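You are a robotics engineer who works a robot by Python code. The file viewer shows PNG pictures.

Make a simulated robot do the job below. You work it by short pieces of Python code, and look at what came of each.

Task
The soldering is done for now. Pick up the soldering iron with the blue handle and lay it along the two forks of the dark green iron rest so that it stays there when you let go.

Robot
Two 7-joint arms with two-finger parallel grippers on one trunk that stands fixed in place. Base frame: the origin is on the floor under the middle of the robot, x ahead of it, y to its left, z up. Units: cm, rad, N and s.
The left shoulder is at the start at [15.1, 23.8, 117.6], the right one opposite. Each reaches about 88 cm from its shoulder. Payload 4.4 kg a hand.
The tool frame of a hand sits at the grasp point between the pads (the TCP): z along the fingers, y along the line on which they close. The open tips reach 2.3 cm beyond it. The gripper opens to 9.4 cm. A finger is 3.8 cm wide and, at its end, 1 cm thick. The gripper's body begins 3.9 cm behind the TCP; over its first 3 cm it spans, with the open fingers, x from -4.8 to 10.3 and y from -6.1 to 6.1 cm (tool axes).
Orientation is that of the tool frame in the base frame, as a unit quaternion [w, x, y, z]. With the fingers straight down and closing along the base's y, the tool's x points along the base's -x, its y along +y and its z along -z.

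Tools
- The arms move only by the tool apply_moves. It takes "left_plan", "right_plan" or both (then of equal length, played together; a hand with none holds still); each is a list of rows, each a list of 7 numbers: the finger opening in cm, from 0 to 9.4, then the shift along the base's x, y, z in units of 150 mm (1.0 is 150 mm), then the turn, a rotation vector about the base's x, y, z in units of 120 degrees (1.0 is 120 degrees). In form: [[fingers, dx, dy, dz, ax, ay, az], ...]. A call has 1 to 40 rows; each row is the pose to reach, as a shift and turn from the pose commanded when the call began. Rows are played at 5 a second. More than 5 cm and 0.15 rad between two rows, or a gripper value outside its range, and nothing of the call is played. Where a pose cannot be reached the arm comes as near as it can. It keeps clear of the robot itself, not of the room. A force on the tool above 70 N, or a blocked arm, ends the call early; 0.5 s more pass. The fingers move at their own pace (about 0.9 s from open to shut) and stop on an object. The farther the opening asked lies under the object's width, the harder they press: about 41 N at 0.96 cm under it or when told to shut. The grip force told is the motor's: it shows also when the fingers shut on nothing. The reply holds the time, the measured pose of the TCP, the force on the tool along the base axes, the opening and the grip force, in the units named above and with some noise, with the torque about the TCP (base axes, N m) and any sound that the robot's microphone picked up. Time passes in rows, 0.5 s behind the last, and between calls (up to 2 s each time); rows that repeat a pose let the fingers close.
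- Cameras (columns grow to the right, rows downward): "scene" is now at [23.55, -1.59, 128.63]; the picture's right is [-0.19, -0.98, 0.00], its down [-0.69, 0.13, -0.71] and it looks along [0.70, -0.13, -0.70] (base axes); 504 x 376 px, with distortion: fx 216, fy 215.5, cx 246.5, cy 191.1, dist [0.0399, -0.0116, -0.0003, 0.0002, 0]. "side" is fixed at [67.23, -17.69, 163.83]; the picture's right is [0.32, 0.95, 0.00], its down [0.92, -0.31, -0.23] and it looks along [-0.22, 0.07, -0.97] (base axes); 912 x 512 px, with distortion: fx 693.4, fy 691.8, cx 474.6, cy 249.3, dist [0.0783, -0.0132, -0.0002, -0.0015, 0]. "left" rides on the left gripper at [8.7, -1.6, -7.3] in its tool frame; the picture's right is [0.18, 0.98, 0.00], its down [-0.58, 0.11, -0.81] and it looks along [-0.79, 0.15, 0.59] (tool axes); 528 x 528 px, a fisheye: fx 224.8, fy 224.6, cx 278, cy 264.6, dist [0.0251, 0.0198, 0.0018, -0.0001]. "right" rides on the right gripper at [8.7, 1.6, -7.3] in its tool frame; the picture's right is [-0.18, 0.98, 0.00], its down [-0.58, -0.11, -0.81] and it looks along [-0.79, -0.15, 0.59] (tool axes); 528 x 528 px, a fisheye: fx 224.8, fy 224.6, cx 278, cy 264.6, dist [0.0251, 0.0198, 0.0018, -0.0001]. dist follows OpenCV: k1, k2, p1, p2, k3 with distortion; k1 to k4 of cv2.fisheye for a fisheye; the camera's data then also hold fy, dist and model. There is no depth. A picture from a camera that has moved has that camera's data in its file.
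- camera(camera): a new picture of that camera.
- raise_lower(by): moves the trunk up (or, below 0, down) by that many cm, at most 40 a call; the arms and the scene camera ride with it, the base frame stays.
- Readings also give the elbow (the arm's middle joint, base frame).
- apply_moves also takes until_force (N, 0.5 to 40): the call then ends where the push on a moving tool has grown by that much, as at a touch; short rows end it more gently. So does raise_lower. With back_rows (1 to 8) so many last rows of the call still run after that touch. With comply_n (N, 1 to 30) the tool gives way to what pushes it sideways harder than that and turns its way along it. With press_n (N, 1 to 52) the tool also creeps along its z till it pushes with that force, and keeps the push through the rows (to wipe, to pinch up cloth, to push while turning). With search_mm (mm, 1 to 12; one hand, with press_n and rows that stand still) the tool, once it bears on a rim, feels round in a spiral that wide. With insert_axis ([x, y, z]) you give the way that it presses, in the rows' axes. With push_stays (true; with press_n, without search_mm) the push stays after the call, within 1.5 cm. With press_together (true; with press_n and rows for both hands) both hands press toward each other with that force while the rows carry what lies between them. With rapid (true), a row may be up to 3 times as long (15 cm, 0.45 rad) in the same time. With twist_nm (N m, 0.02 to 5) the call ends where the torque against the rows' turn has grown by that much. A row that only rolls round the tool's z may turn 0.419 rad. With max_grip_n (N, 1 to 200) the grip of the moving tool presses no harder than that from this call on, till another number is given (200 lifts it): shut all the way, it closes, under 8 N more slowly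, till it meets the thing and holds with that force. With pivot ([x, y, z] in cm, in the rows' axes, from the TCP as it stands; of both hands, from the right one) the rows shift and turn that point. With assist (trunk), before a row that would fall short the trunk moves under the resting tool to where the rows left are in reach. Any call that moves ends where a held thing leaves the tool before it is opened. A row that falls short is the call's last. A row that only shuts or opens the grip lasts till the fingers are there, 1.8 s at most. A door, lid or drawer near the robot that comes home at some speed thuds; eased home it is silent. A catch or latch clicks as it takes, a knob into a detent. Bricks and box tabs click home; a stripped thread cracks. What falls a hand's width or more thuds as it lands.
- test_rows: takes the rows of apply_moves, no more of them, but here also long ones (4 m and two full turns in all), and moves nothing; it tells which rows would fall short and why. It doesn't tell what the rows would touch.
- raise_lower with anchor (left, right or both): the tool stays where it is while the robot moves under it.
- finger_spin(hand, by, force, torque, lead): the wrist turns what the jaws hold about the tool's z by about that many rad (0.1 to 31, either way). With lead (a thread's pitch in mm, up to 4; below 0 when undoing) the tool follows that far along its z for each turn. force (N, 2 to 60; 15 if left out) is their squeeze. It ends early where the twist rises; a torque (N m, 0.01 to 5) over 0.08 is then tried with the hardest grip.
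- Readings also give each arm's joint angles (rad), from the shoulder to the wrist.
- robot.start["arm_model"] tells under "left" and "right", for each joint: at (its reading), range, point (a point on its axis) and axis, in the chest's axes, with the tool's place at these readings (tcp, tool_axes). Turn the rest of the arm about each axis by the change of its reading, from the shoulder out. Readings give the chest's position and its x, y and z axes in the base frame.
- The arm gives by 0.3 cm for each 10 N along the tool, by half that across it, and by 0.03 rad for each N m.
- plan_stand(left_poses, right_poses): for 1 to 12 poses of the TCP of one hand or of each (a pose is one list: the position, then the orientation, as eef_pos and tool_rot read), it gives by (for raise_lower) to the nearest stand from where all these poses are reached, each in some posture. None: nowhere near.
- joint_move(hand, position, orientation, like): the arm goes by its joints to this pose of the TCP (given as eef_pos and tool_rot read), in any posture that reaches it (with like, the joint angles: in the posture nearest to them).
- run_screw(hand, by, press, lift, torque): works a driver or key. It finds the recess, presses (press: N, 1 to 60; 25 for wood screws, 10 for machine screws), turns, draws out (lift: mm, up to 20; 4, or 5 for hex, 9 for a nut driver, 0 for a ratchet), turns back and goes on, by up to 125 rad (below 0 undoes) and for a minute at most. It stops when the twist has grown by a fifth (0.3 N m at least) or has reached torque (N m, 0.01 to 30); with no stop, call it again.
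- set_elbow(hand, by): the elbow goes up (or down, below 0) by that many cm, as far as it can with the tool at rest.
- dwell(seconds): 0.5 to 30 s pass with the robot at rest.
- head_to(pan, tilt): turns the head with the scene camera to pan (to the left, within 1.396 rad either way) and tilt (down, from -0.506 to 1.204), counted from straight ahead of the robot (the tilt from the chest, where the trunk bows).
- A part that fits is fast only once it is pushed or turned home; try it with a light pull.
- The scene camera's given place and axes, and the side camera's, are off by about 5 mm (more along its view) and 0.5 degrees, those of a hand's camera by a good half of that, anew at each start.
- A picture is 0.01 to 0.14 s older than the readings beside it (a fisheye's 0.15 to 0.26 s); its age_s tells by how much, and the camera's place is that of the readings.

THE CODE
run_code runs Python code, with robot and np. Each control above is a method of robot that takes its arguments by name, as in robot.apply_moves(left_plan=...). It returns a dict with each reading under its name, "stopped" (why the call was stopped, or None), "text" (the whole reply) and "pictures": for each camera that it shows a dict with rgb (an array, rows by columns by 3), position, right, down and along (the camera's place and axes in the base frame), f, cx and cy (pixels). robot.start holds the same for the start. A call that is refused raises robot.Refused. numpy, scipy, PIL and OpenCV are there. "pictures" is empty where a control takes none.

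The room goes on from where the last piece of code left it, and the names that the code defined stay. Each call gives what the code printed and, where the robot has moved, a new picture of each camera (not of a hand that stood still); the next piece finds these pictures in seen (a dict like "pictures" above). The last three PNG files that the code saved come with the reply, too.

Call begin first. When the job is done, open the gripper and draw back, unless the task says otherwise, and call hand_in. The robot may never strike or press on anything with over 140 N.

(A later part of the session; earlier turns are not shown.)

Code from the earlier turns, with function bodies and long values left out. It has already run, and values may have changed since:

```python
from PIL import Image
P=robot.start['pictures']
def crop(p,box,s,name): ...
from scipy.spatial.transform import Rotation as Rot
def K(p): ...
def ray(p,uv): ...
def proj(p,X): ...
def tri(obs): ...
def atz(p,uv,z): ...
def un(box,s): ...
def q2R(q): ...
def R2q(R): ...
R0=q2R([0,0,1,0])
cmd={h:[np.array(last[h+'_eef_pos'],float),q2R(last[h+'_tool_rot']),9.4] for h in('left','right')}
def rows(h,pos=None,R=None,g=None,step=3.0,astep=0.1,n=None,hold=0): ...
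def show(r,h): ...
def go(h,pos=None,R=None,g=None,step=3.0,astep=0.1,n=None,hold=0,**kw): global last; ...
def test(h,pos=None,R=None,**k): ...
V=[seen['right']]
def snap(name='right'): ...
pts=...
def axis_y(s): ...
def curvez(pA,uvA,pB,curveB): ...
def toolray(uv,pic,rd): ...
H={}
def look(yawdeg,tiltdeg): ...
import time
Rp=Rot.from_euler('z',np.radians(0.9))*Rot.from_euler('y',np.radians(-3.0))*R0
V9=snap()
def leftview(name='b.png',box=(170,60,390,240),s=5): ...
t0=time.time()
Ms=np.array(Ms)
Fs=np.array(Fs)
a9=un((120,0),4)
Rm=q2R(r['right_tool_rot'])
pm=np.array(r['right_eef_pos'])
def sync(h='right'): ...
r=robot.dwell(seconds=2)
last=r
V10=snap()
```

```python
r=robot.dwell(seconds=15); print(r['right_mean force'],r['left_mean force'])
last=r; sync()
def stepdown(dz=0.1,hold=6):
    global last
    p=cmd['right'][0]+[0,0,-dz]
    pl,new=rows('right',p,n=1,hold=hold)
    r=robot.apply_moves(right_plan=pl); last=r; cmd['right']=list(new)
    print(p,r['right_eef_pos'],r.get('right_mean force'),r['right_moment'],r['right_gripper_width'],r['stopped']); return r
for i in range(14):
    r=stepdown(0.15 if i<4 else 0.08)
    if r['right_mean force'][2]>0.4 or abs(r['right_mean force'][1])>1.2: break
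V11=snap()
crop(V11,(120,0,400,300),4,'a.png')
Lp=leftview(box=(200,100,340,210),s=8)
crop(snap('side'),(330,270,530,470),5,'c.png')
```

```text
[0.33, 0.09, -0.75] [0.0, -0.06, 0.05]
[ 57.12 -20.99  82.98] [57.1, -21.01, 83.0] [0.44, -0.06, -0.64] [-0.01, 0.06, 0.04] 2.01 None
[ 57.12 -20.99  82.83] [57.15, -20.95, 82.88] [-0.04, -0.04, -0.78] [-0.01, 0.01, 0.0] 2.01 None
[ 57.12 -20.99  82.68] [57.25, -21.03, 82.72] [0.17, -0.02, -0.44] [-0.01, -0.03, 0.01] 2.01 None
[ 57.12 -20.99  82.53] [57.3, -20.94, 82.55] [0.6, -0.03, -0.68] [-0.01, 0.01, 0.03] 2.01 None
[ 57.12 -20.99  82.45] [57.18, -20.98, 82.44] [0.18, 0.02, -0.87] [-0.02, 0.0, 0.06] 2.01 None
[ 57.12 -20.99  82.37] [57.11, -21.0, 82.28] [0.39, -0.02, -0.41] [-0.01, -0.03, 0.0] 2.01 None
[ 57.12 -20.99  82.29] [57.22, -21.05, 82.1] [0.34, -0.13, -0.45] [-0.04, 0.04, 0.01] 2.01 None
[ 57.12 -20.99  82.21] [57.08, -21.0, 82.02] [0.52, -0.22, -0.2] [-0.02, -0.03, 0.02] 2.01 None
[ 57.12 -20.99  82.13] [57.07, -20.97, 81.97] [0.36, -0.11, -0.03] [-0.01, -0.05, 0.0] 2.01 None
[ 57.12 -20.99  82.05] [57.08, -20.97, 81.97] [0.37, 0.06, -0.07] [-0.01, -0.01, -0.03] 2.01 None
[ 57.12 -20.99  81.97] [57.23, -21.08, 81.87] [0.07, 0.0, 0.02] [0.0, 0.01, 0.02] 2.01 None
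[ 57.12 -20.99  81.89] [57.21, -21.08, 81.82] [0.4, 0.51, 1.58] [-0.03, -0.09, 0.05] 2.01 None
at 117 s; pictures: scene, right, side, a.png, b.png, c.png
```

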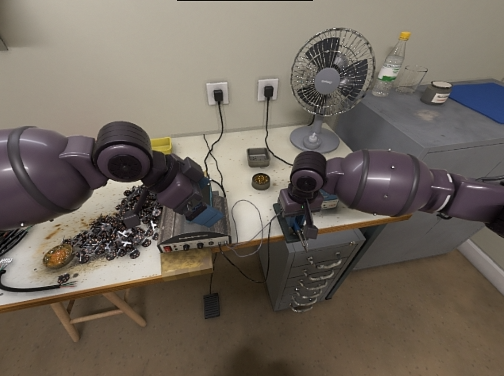

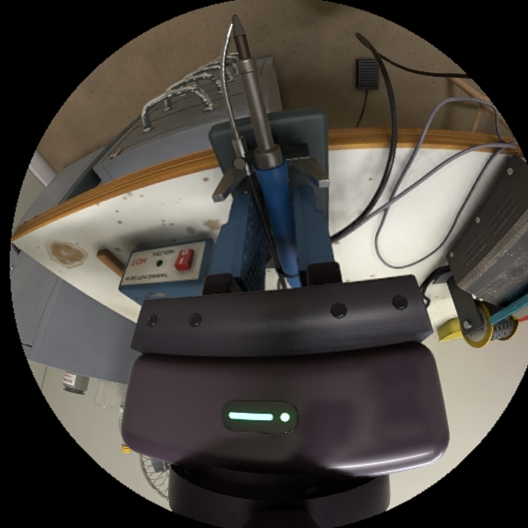

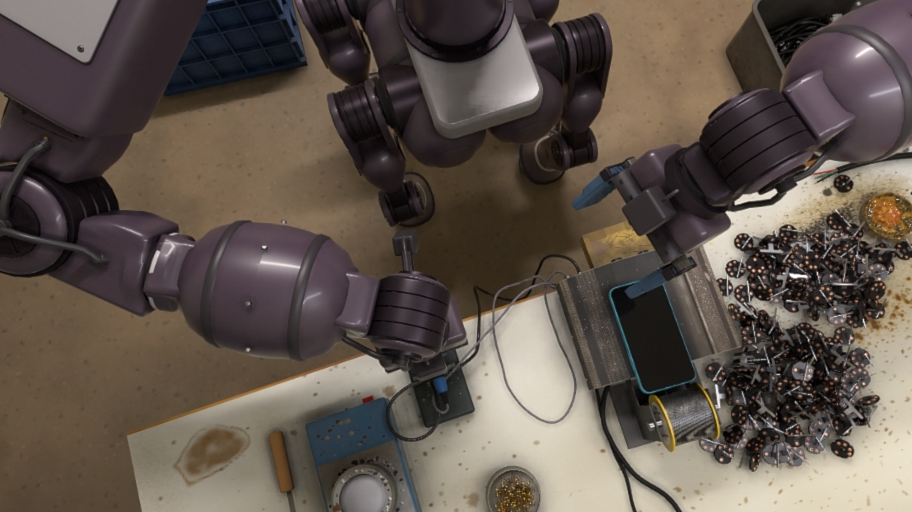

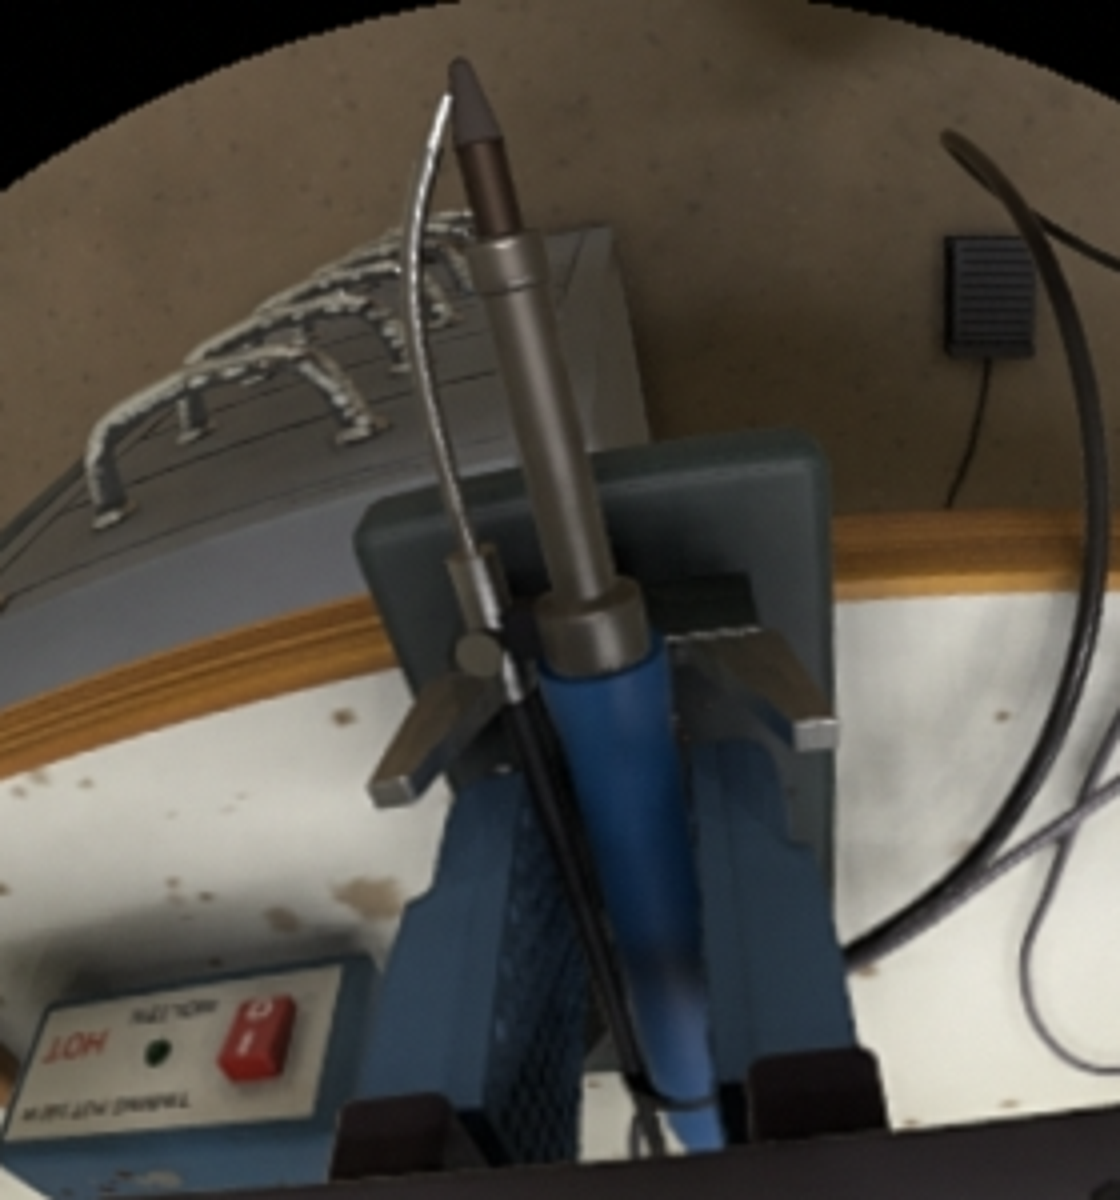

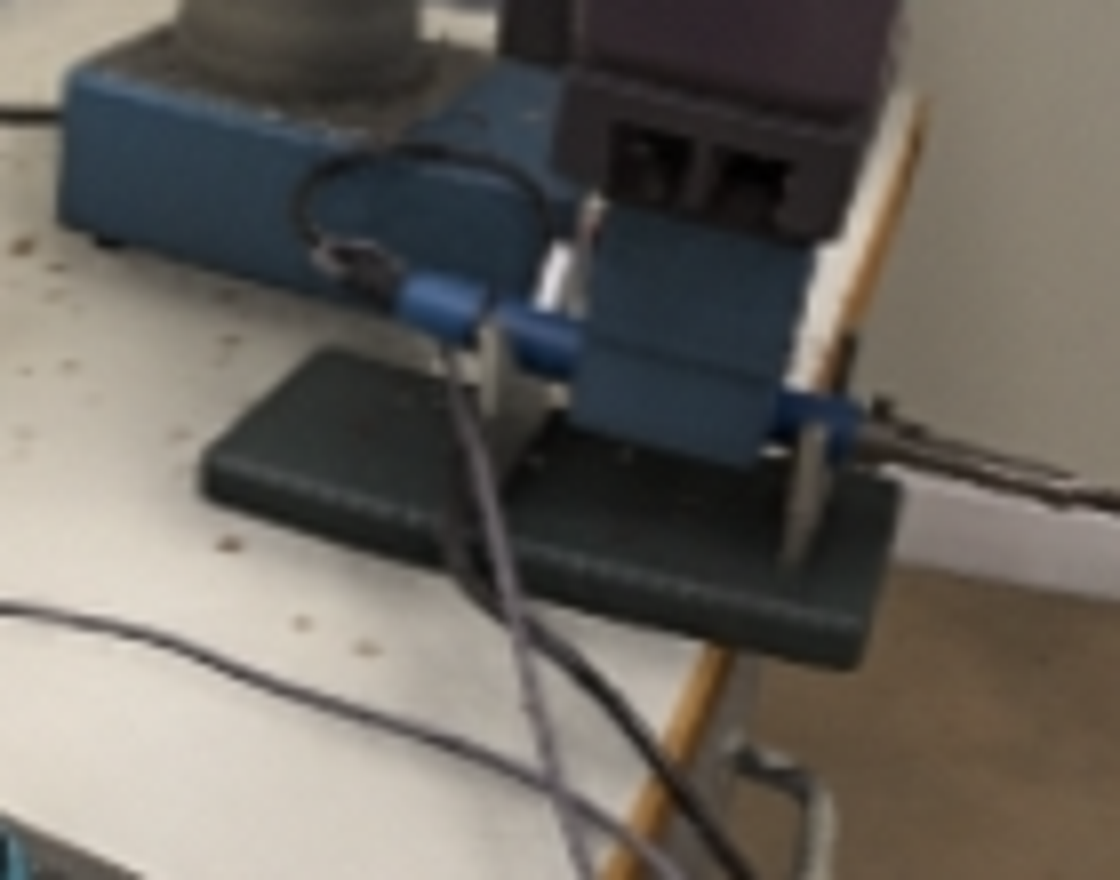

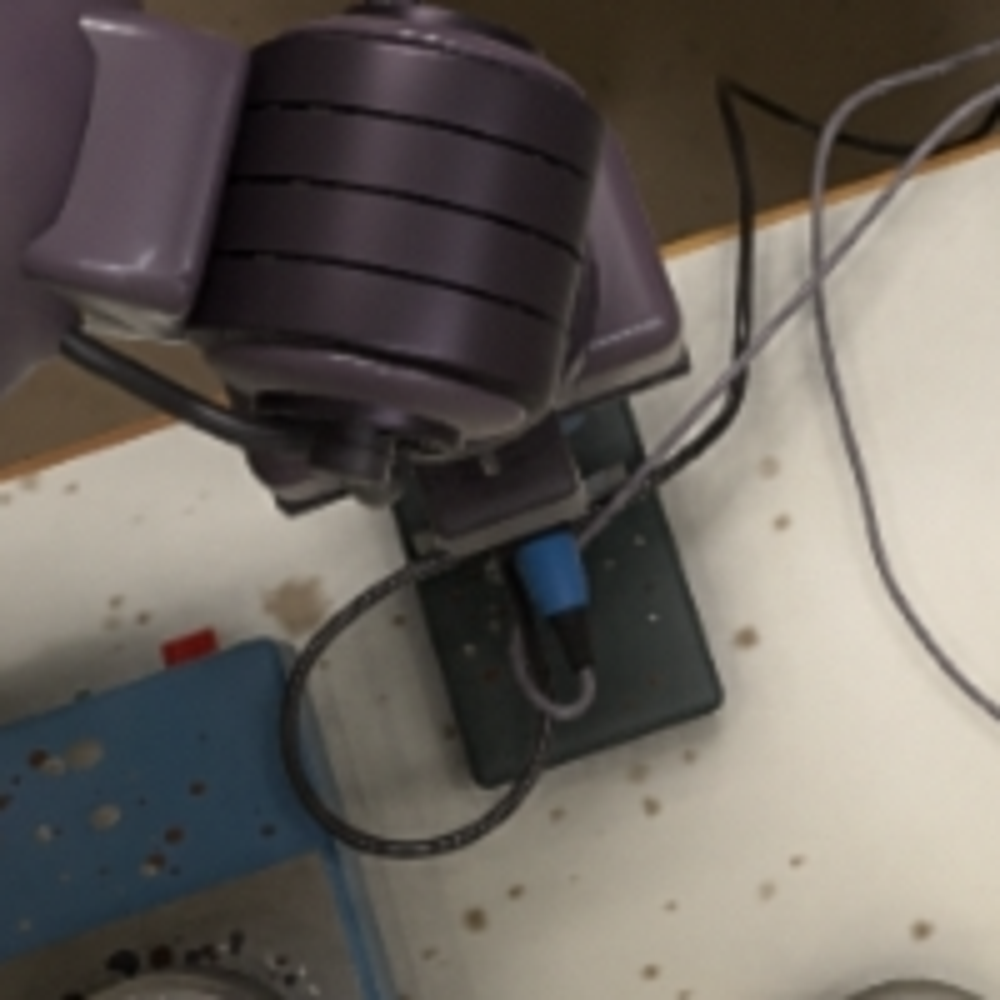

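```python
RL2=look(-115,25)
test('left',[68,-5,93],RL2)
p=snap('left'); print(p['position'])
print('reel',tri([(P['side'],(668,446)),(V[0],(443,259))]))
Image.fromarray(p['rgb']).resize((1056,1056),Image.BICUBIC).save('a.png')
```

```text
every row is in reach
[51.42 12.92 96.96]
reel (array([75.93,  2.45, 85.3 ]), array([1.5, 1.5]))
at 117 s; pictures: scene, side, a.png
```

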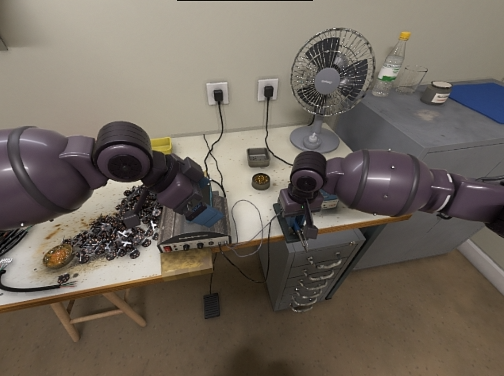

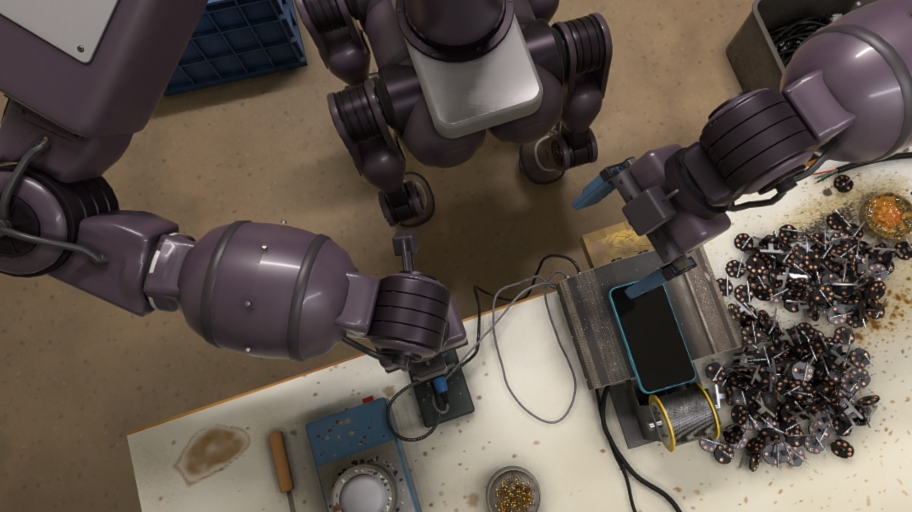

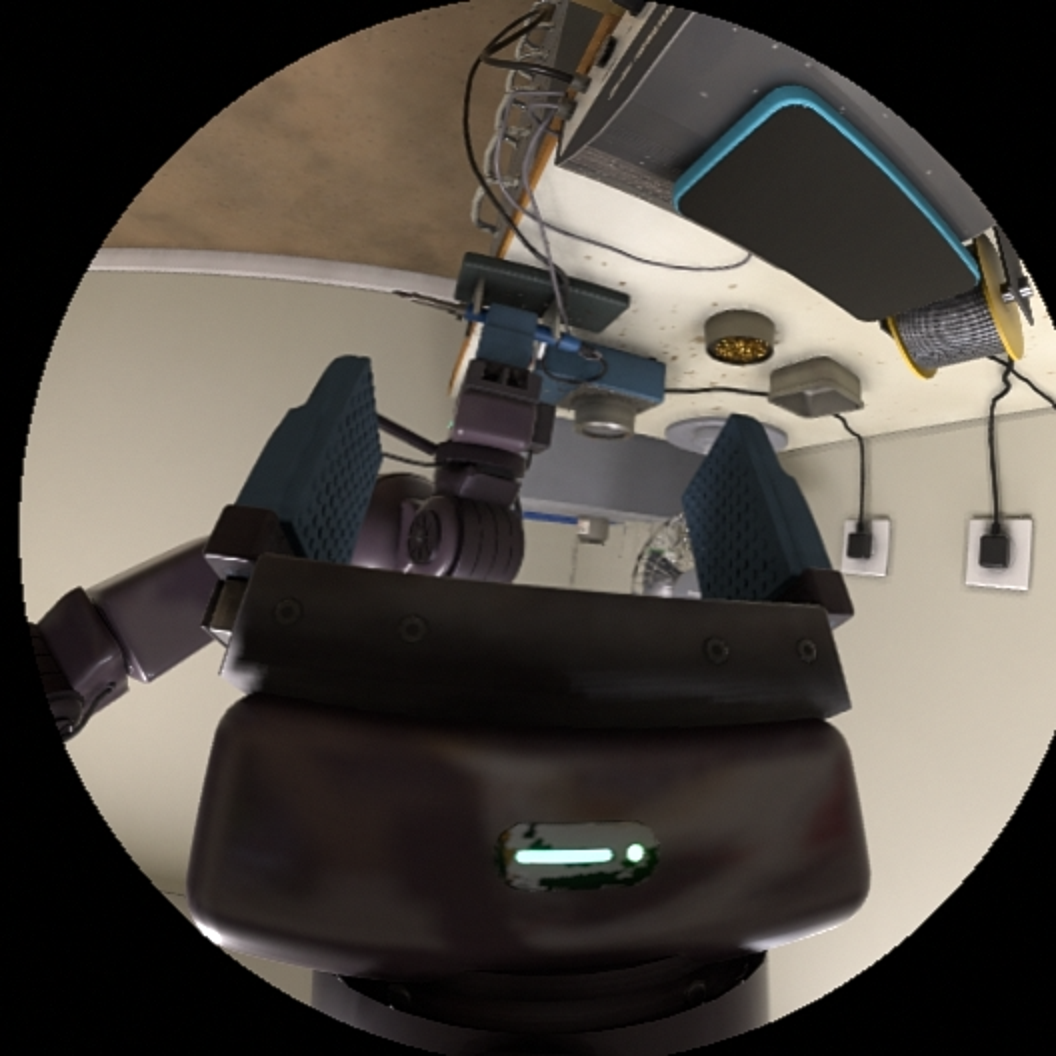

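```python
for dz in (-0.12,-0.1,-0.1):
    stepdown(dz,hold=2); r=robot.dwell(seconds=5); print('   ',r['right_eef_pos'],r['right_mean force'])
go('left',[62,-1,96],look(-100,30),step=1.5,astep=0.06)
go('left',[69,-7,92.5],RL2,step=1.5,astep=0.06,hold=2)
show(last,'right')
p=snap('left'); c0=proj(p,[60,-21,80])[0].astype(int); print(c0,p['position'])
Lp=leftview(box=(c0[0]-75,c0[1]-60,c0[0]+75,c0[1]+60),s=7)
```

```text
[ 57.12 -20.99  82.01] [57.24, -21.01, 81.84] [0.54, 0.22, -0.16] [0.01, -0.05, 0.03] 2.01 None
    [57.25, -21.0, 81.84] [0.22, 0.06, -0.46]
[ 57.12 -20.99  82.11] [57.29, -21.09, 82.05] [0.28, 0.13, -0.62] [0.01, -0.02, 0.05] 2.01 None
    [57.29, -21.08, 82.05] [0.18, -0.06, -0.6]
[ 57.12 -20.99  82.21] [57.19, -21.0, 82.13] [0.52, 0.33, -0.54] [0.01, -0.01, -0.02] 2.01 None
    [57.19, -20.99, 82.12] [0.24, -0.01, -0.67]
left pos [61.95, -0.85, 95.89] rot [0.168, 0.741, 0.619, -0.198] F [-0.1, -0.4, -0.5] M [0.02, -0.02, -0.03] w 9.4 0.2 elbow [48.36, 38.27, 107.99] stopped None
left pos [68.85, -6.9, 92.34] rot [0.116, 0.825, 0.523, -0.181] F [0.2, -0.7, -0.1] M [-0.02, 0.0, -0.01] w 9.4 0.1 elbow [51.15, 27.14, 107.84] stopped None
right pos [57.19, -21.0, 82.11] rot [0.027, -0.009, 1.0, -0.002] F [-0.6, 0.6, 0.1] M [0.02, 0.0, 0.0] w 2.01 12.3 elbow [36.97, -49.77, 100.83] stopped None
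[249 193] [72.2   3.84 95.23]
at 139 s; pictures: scene, left, side, b.png
```

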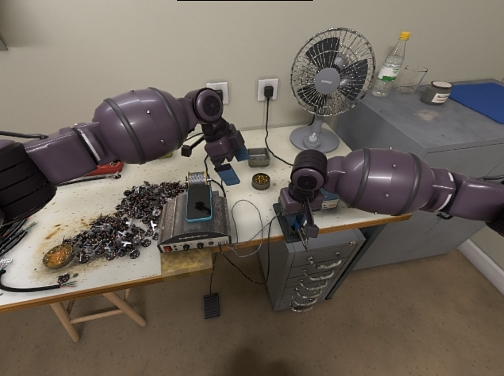

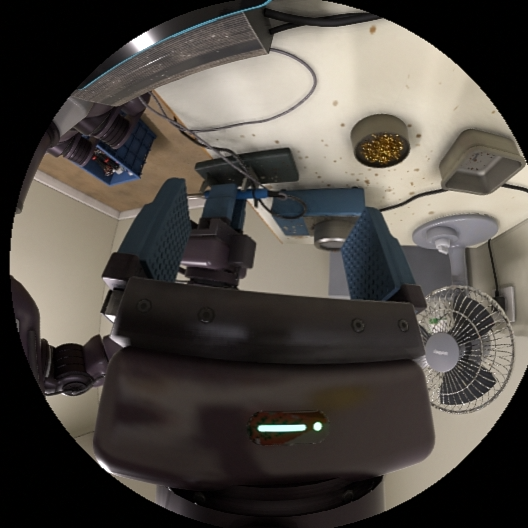

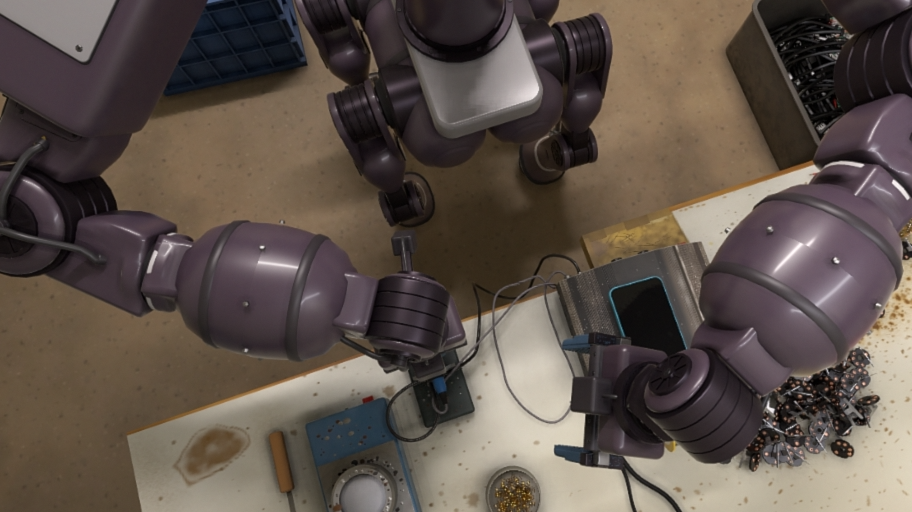

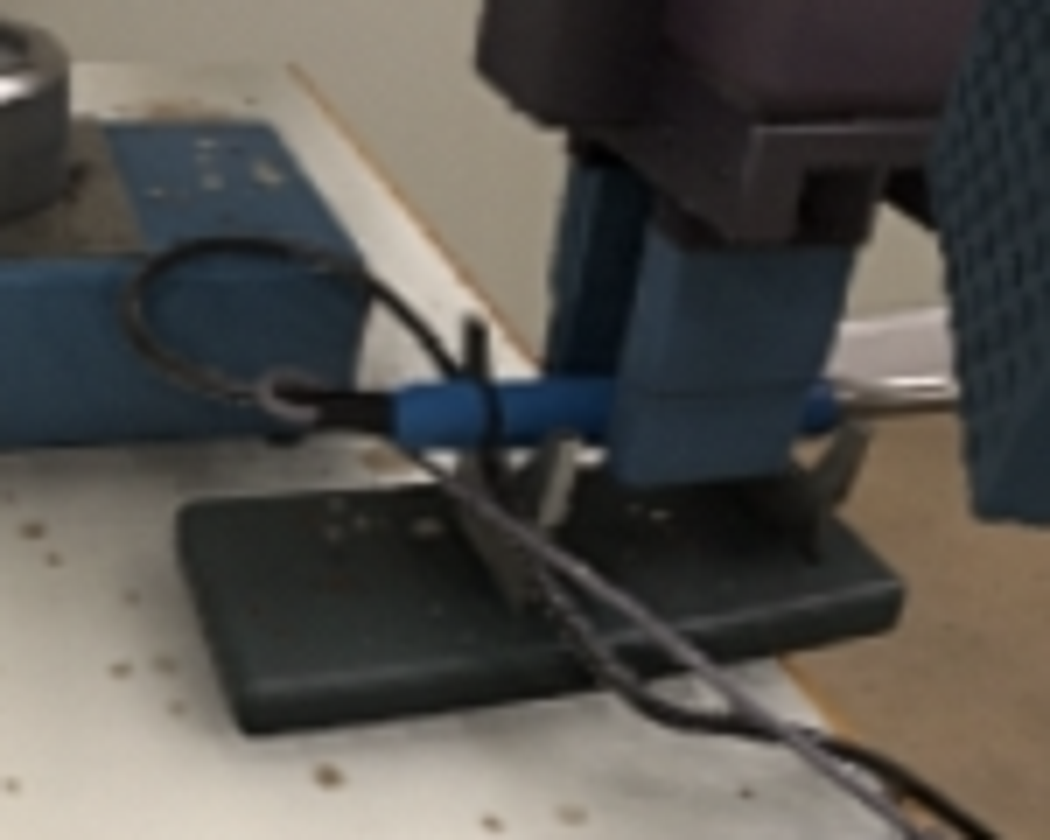

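```python
for dz in (0.12,0.1,0.06,0.05,0.05):
    r=stepdown(dz,hold=8)
    if r['right_mean force'][2]>0.5: break
La=leftview('c.png',box=(c0[0]-75,c0[1]-60,c0[0]+75,c0[1]+60),s=7)
go('right',g=2.7,n=1,hold=6)
r=robot.dwell(seconds=4); print(r['right_mean force'],r['right_gripper_width'],r['right_gripper_force'])
V12=snap()
crop(V12,(120,0,400,300),4,'a.png')
Lp=leftview(box=(c0[0]-75,c0[1]-60,c0[0]+75,c0[1]+60),s=7)
```

```text
[ 57.12 -20.99  82.09] [57.19, -21.18, 81.9] [0.42, -0.07, -0.31] [0.0, -0.04, -0.02] 2.01 None
[ 57.12 -20.99  81.99] [57.15, -20.97, 81.94] [0.47, 0.81, 1.57] [0.0, -0.09, 0.06] 2.01 None
right pos [57.15, -20.97, 81.95] rot [0.029, -0.011, 1.0, -0.002] F [-0.1, 0.5, 0.4] M [0.05, -0.02, -0.02] w 2.71 0.1 elbow [37.3, -49.67, 100.84] stopped None
[-0.09, 0.02, -0.04] 2.71 0.1
at 150 s; pictures: scene, right, side, c.png, a.png, b.png
```

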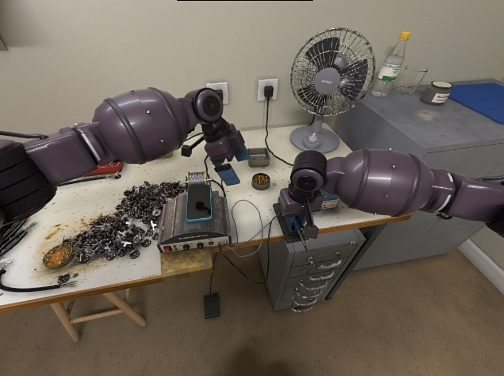

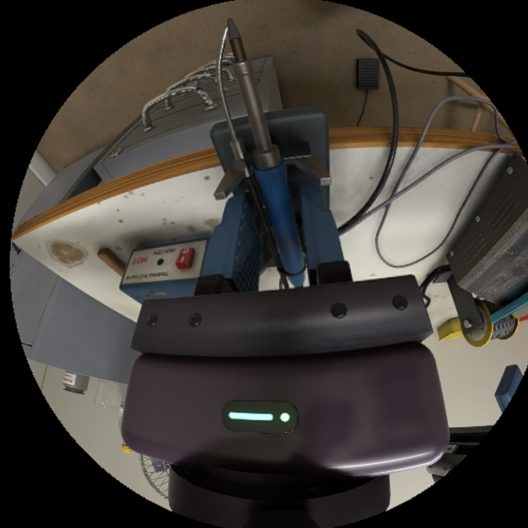

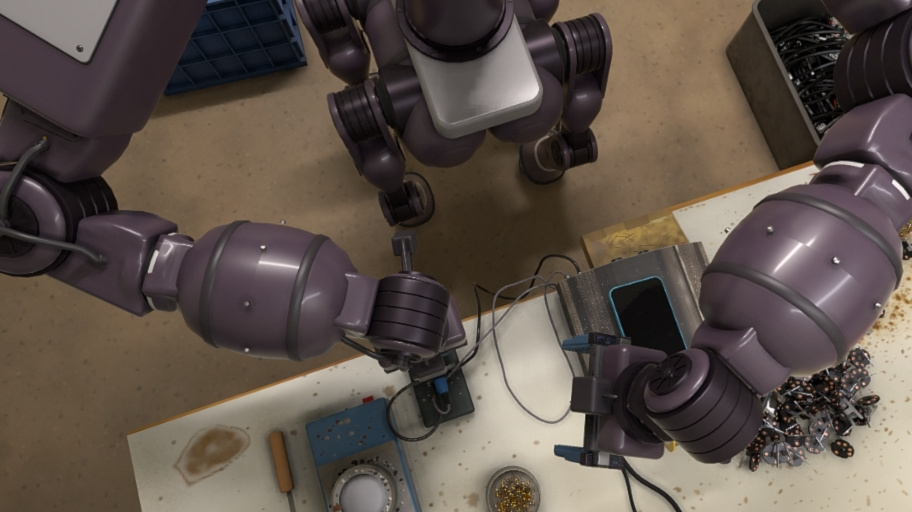

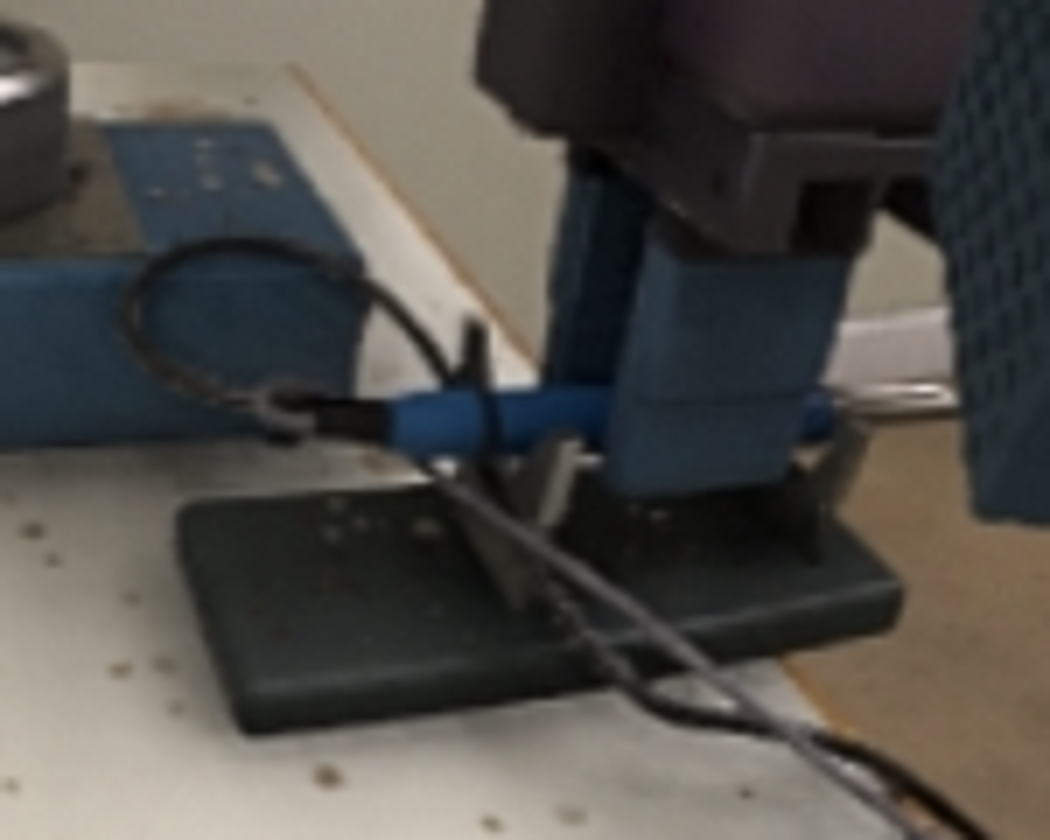

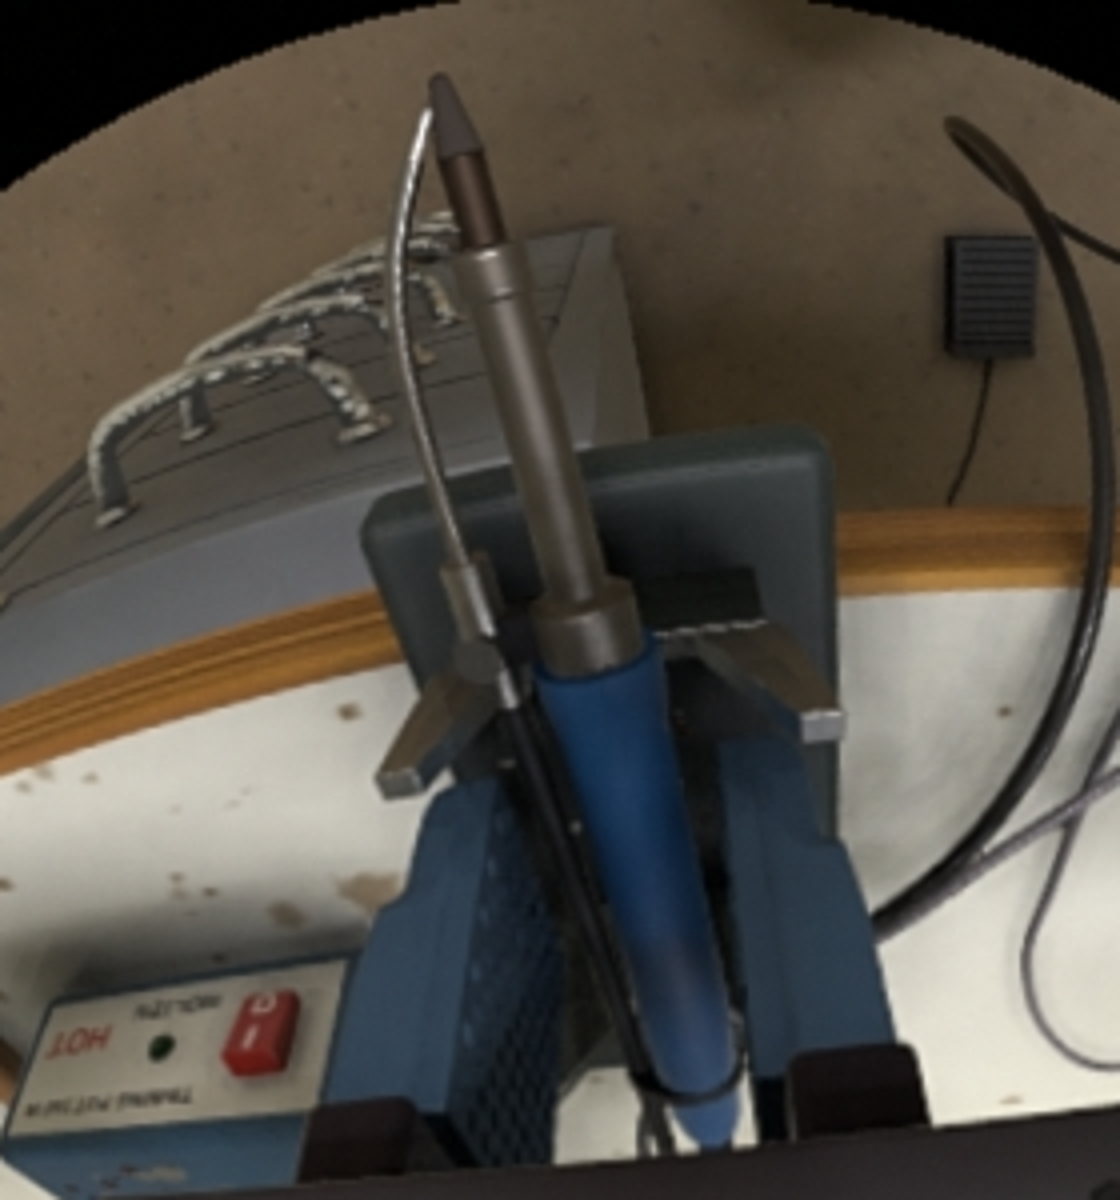

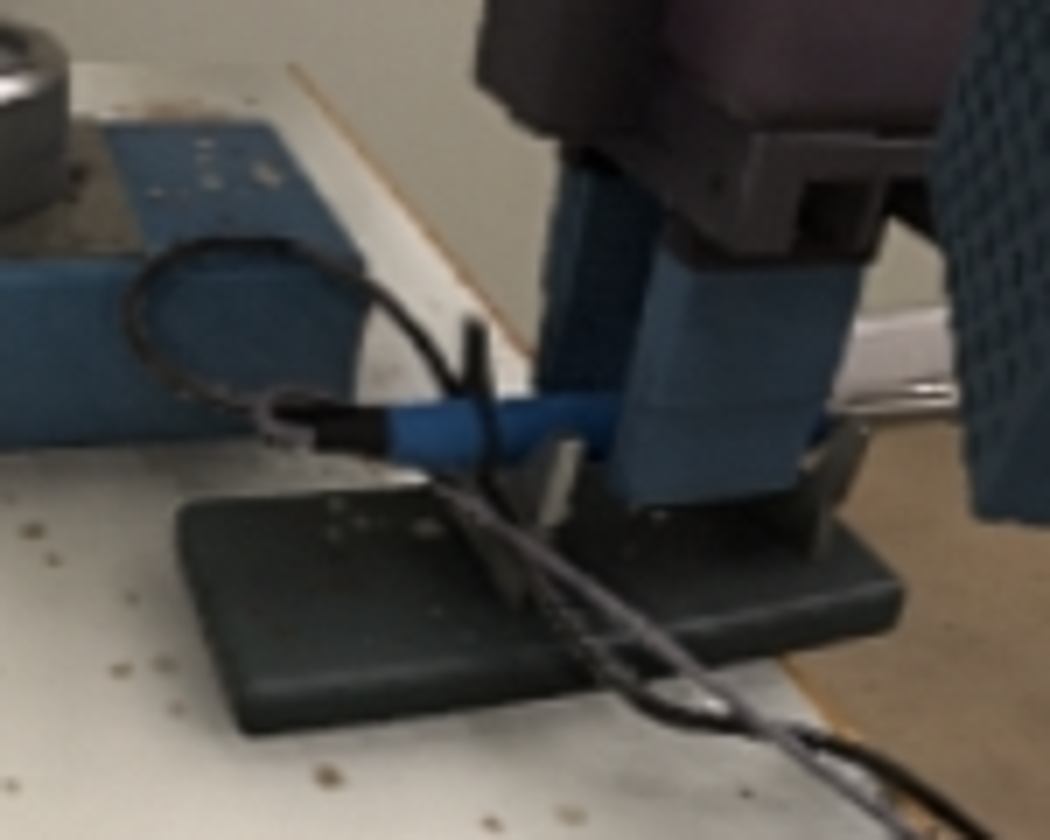

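```python
go('right',g=4.4,n=1,hold=4)
go('right',cmd['right'][0]+[0,0,4],step=0.5)
W1=snap()
go('right',[59,-21,90],R0,g=9.4,step=1.0,hold=3)
W2=snap()
crop(W1,(150,0,400,300),4,'a.png')
crop(W2,(150,0,400,250),4,'c.png')
Lp=leftview(box=(c0[0]-85,c0[1]-60,c0[0]+65,c0[1]+60),s=7)
```

```text
right pos [57.15, -20.97, 81.94] rot [0.029, -0.011, 1.0, -0.002] F [0.5, -0.1, 0.3] M [0.02, 0.03, -0.04] w 4.45 0.0 elbow [36.93, -49.78, 100.98] stopped None
right pos [57.29, -21.06, 85.91] rot [0.029, -0.011, 1.0, -0.002] F [0.0, -0.4, 0.7] M [-0.02, -0.02, 0.0] w 4.45 0.1 elbow [37.94, -50.33, 102.79] stopped None
right pos [59.06, -21.13, 90.0] rot [0.002, -0.002, 1.0, -0.002] F [0.0, -0.2, -0.5] M [0.01, 0.01, 0.02] w 9.37 0.0 elbow [39.49, -49.48, 104.63] stopped None
at 157 s; pictures: scene, right, side, a.png, c.png, b.png
```

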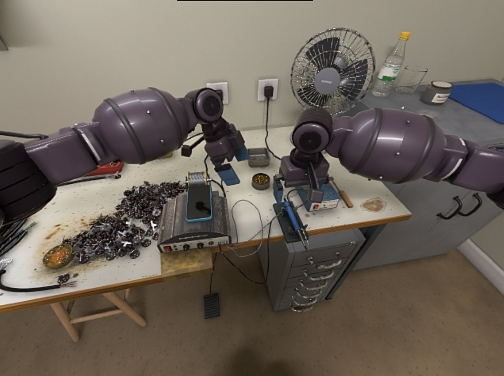

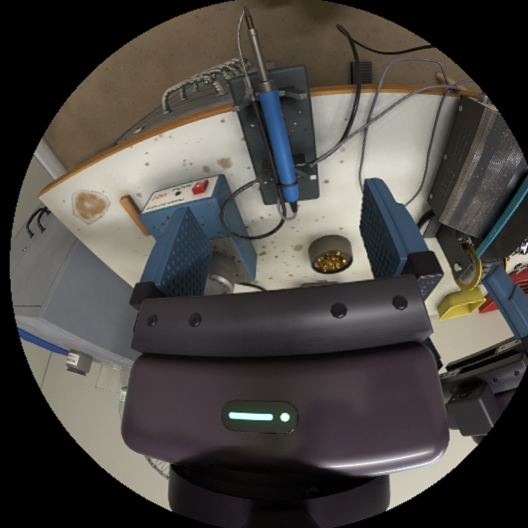

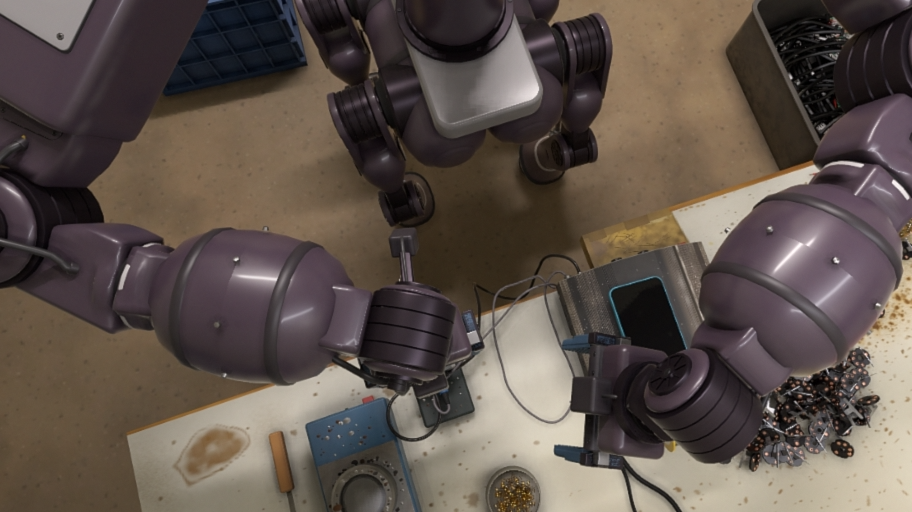

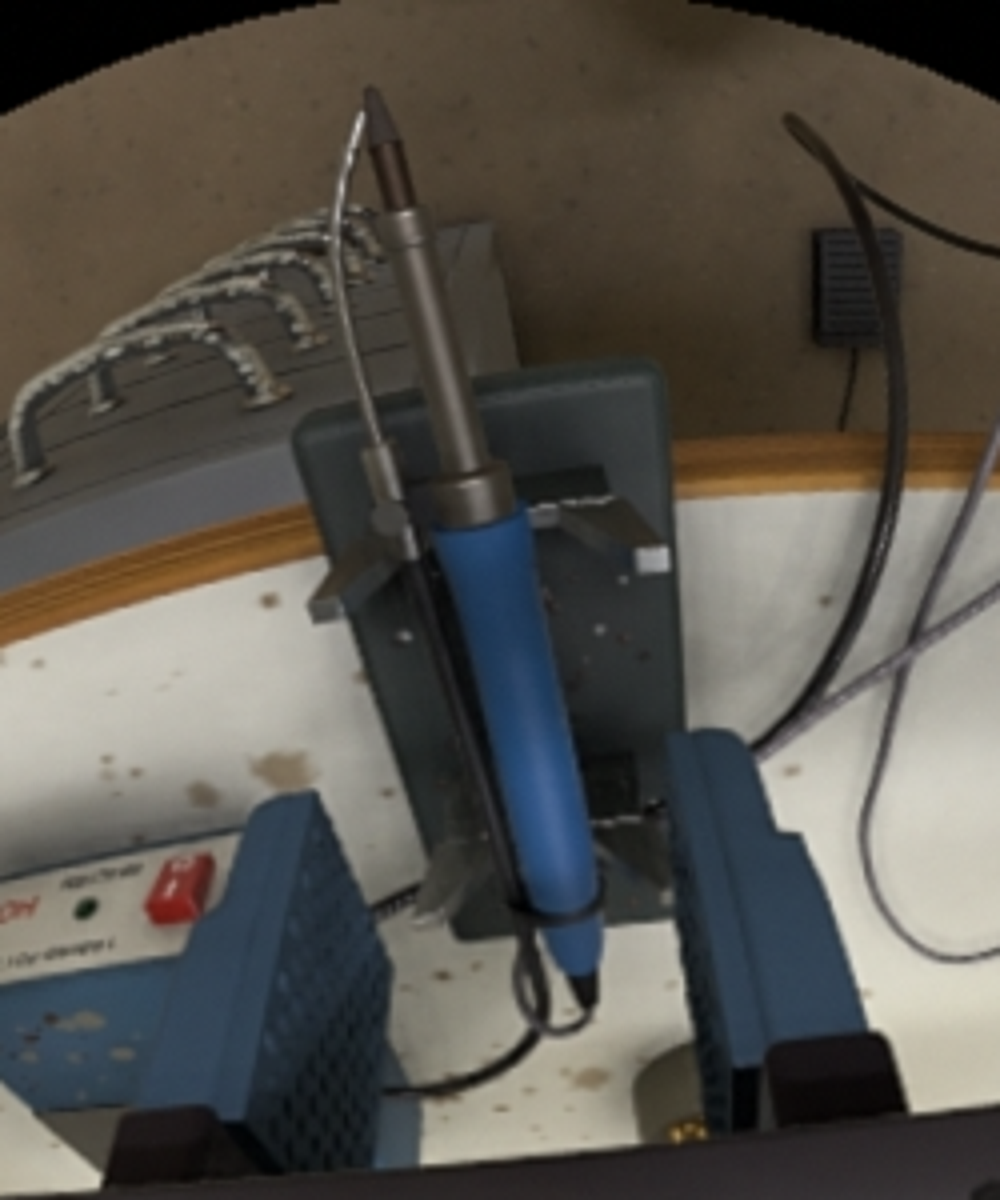

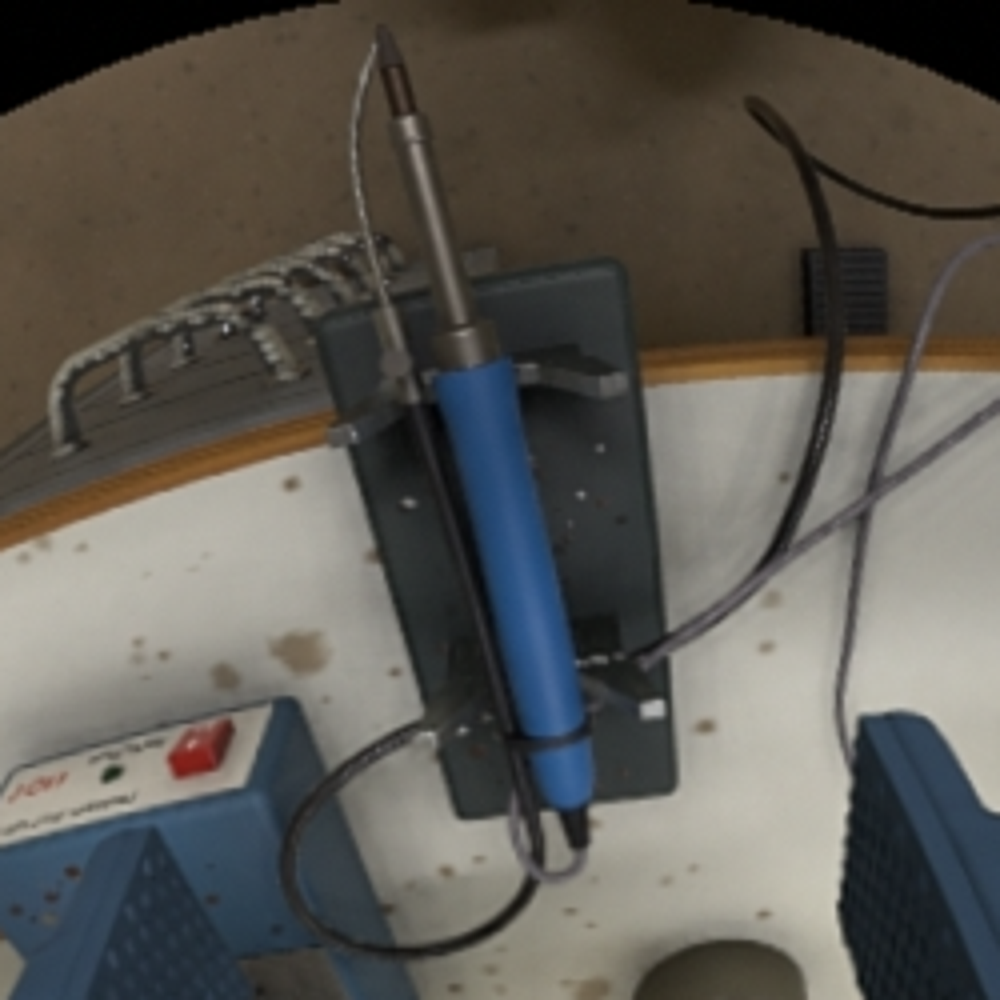

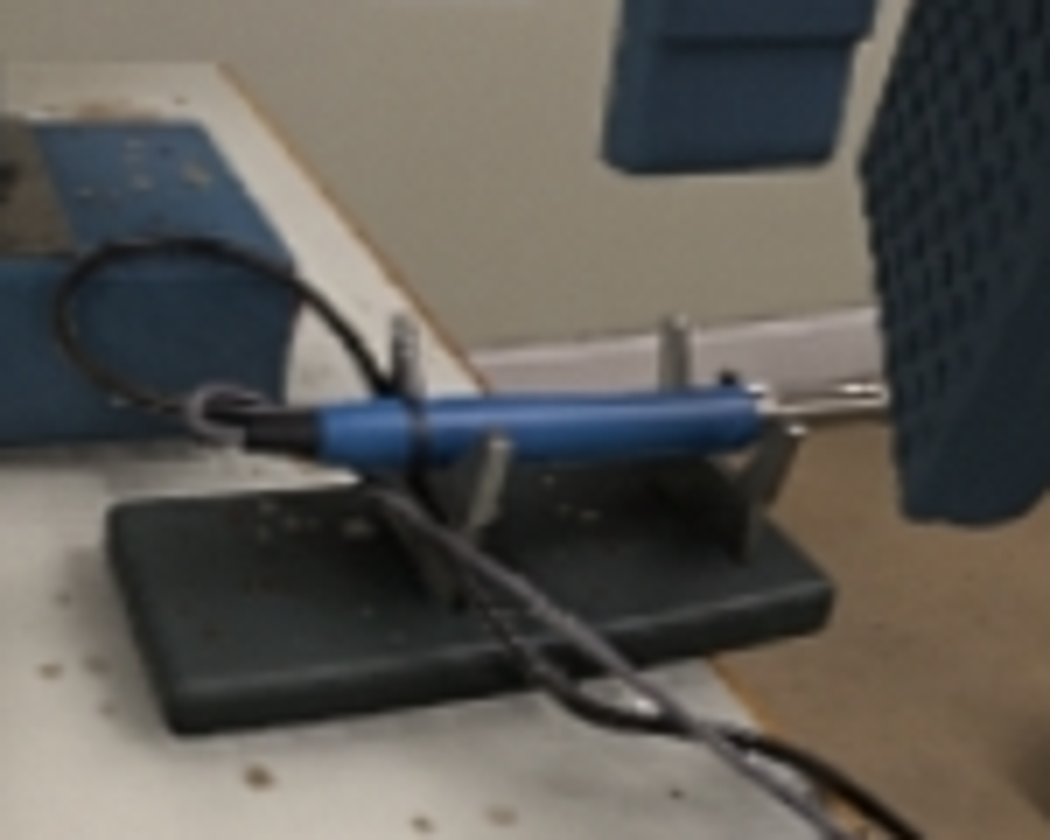

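```python
go('right',[58,-22,100],step=2)
go('right',[43,-36,107],step=2.5)
go('left',[62,0,100],look(-100,30),step=2,astep=0.08)
go('left',[44,18,105],R0,step=2,astep=0.08,hold=2)
S1=snap('side')
r=robot.dwell(seconds=30); print(r['text'])
S2=snap('side')
box=(350,240,530,460)
ims=[Image.fromarray(p['rgb']).crop(box).resize((720,880),Image.BICUBIC) for p in (S1,S2)]
o=Image.new('RGB',(1440,880)); o.paste(ims[0],(0,0)); o.paste(ims[1],(720,0)); o.save('a.png')
def blue(p):
    a=p['rgb'][310:410,400:460].astype(float); m=(a[...,2]>a[...,0]+50); ys,xs=np.nonzero(m); return xs.mean(),ys.mean(),m.sum()
print(blue(S1),blue(S2))
d=np.abs(S2['rgb'].astype(int)-P['side']['rgb'].astype(int)).sum(2).clip(0,255).astype(np.uint8); Image.fromarray(d).save('b.png')
crop(snap('scene'),(200,140,360,300),6,'c.png')
```

```text
right pos [57.98, -22.01, 99.84] rot [0.002, -0.002, 1.0, -0.001] F [0.3, -0.1, -0.8] M [0.04, 0.0, 0.01] w 9.37 0.1 elbow [40.03, -50.87, 109.52] stopped None
right pos [43.01, -35.89, 106.8] rot [0.002, -0.002, 1.0, -0.001] F [-0.2, 0.2, 0.9] M [-0.01, 0.01, -0.02] w 9.37 0.1 elbow [18.01, -58.67, 131.48] stopped None
left pos [61.86, 0.07, 99.88] rot [0.166, 0.741, 0.619, -0.199] F [0.1, 0.1, 0.3] M [-0.02, -0.02, -0.03] w 9.4 0.0 elbow [48.58, 38.94, 110.1] stopped None
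left pos [44.08, 18.09, 104.83] rot [0.001, 0.001, 1.0, -0.002] F [0.5, -0.1, -0.1] M [0.0, 0.02, 0.02] w 9.4 0.0 elbow [39.18, 52.34, 120.65] stopped None
time: 198.5
left_eef_pos: [44.09, 18.07, 104.82]
left_tool_rot: [0.0, 0.002, 1.0, -0.002]
left_ft_force: [0.1, -0.2, 0.4]
left_mean force: [-0.02, -0.01, 0.04]
left_moment: [-0.01, -0.01, 0.02]
left_gripper_width: 9.4
left_gripper_force: 0.0
left_joint angles: [1.543, 1.311, -1.04, 2.475, 1.693, -1.571, 1.52]
left_elbow: [39.18, 52.34, 120.65]
right_eef_pos: [43.08, -35.73, 106.8]
right_tool_rot: [0.002, -0.002, 1.0, -0.002]
right_ft_force: [0.1, 0.3, 0.4]
right_mean force: [-0.01, -0.06, 0.0]
right_moment: [-0.01, 0.03, 0.01]
right_gripper_width: 9.37
right_gripper_force: 0.1
right_joint angles: [0.757, 2.007, -0.426, 2.405, 1.881, -1.302, 0.822]
right_elbow: [18.01, -58.67, 131.48]
trunk travel left (down, up): [-17.5, 21.4]
chest position: [10.58, -0.02, 116.64]
chest axes: [[0.9574, 0.0, -0.2888], [0.0, 1.0, 0.0], [0.2888, 0.0, 0.9574]]
head pan, tilt: [-0.188, 0.777]
(np.float64(30.36687898089172), np.float64(43.90573248407643), np.int64(785)) (np.float64(30.372299872935198), np.float64(43.85006353240153), np.int64(787))
at 200 s; pictures: scene, right, left, side, a.png, b.png, c.png
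```

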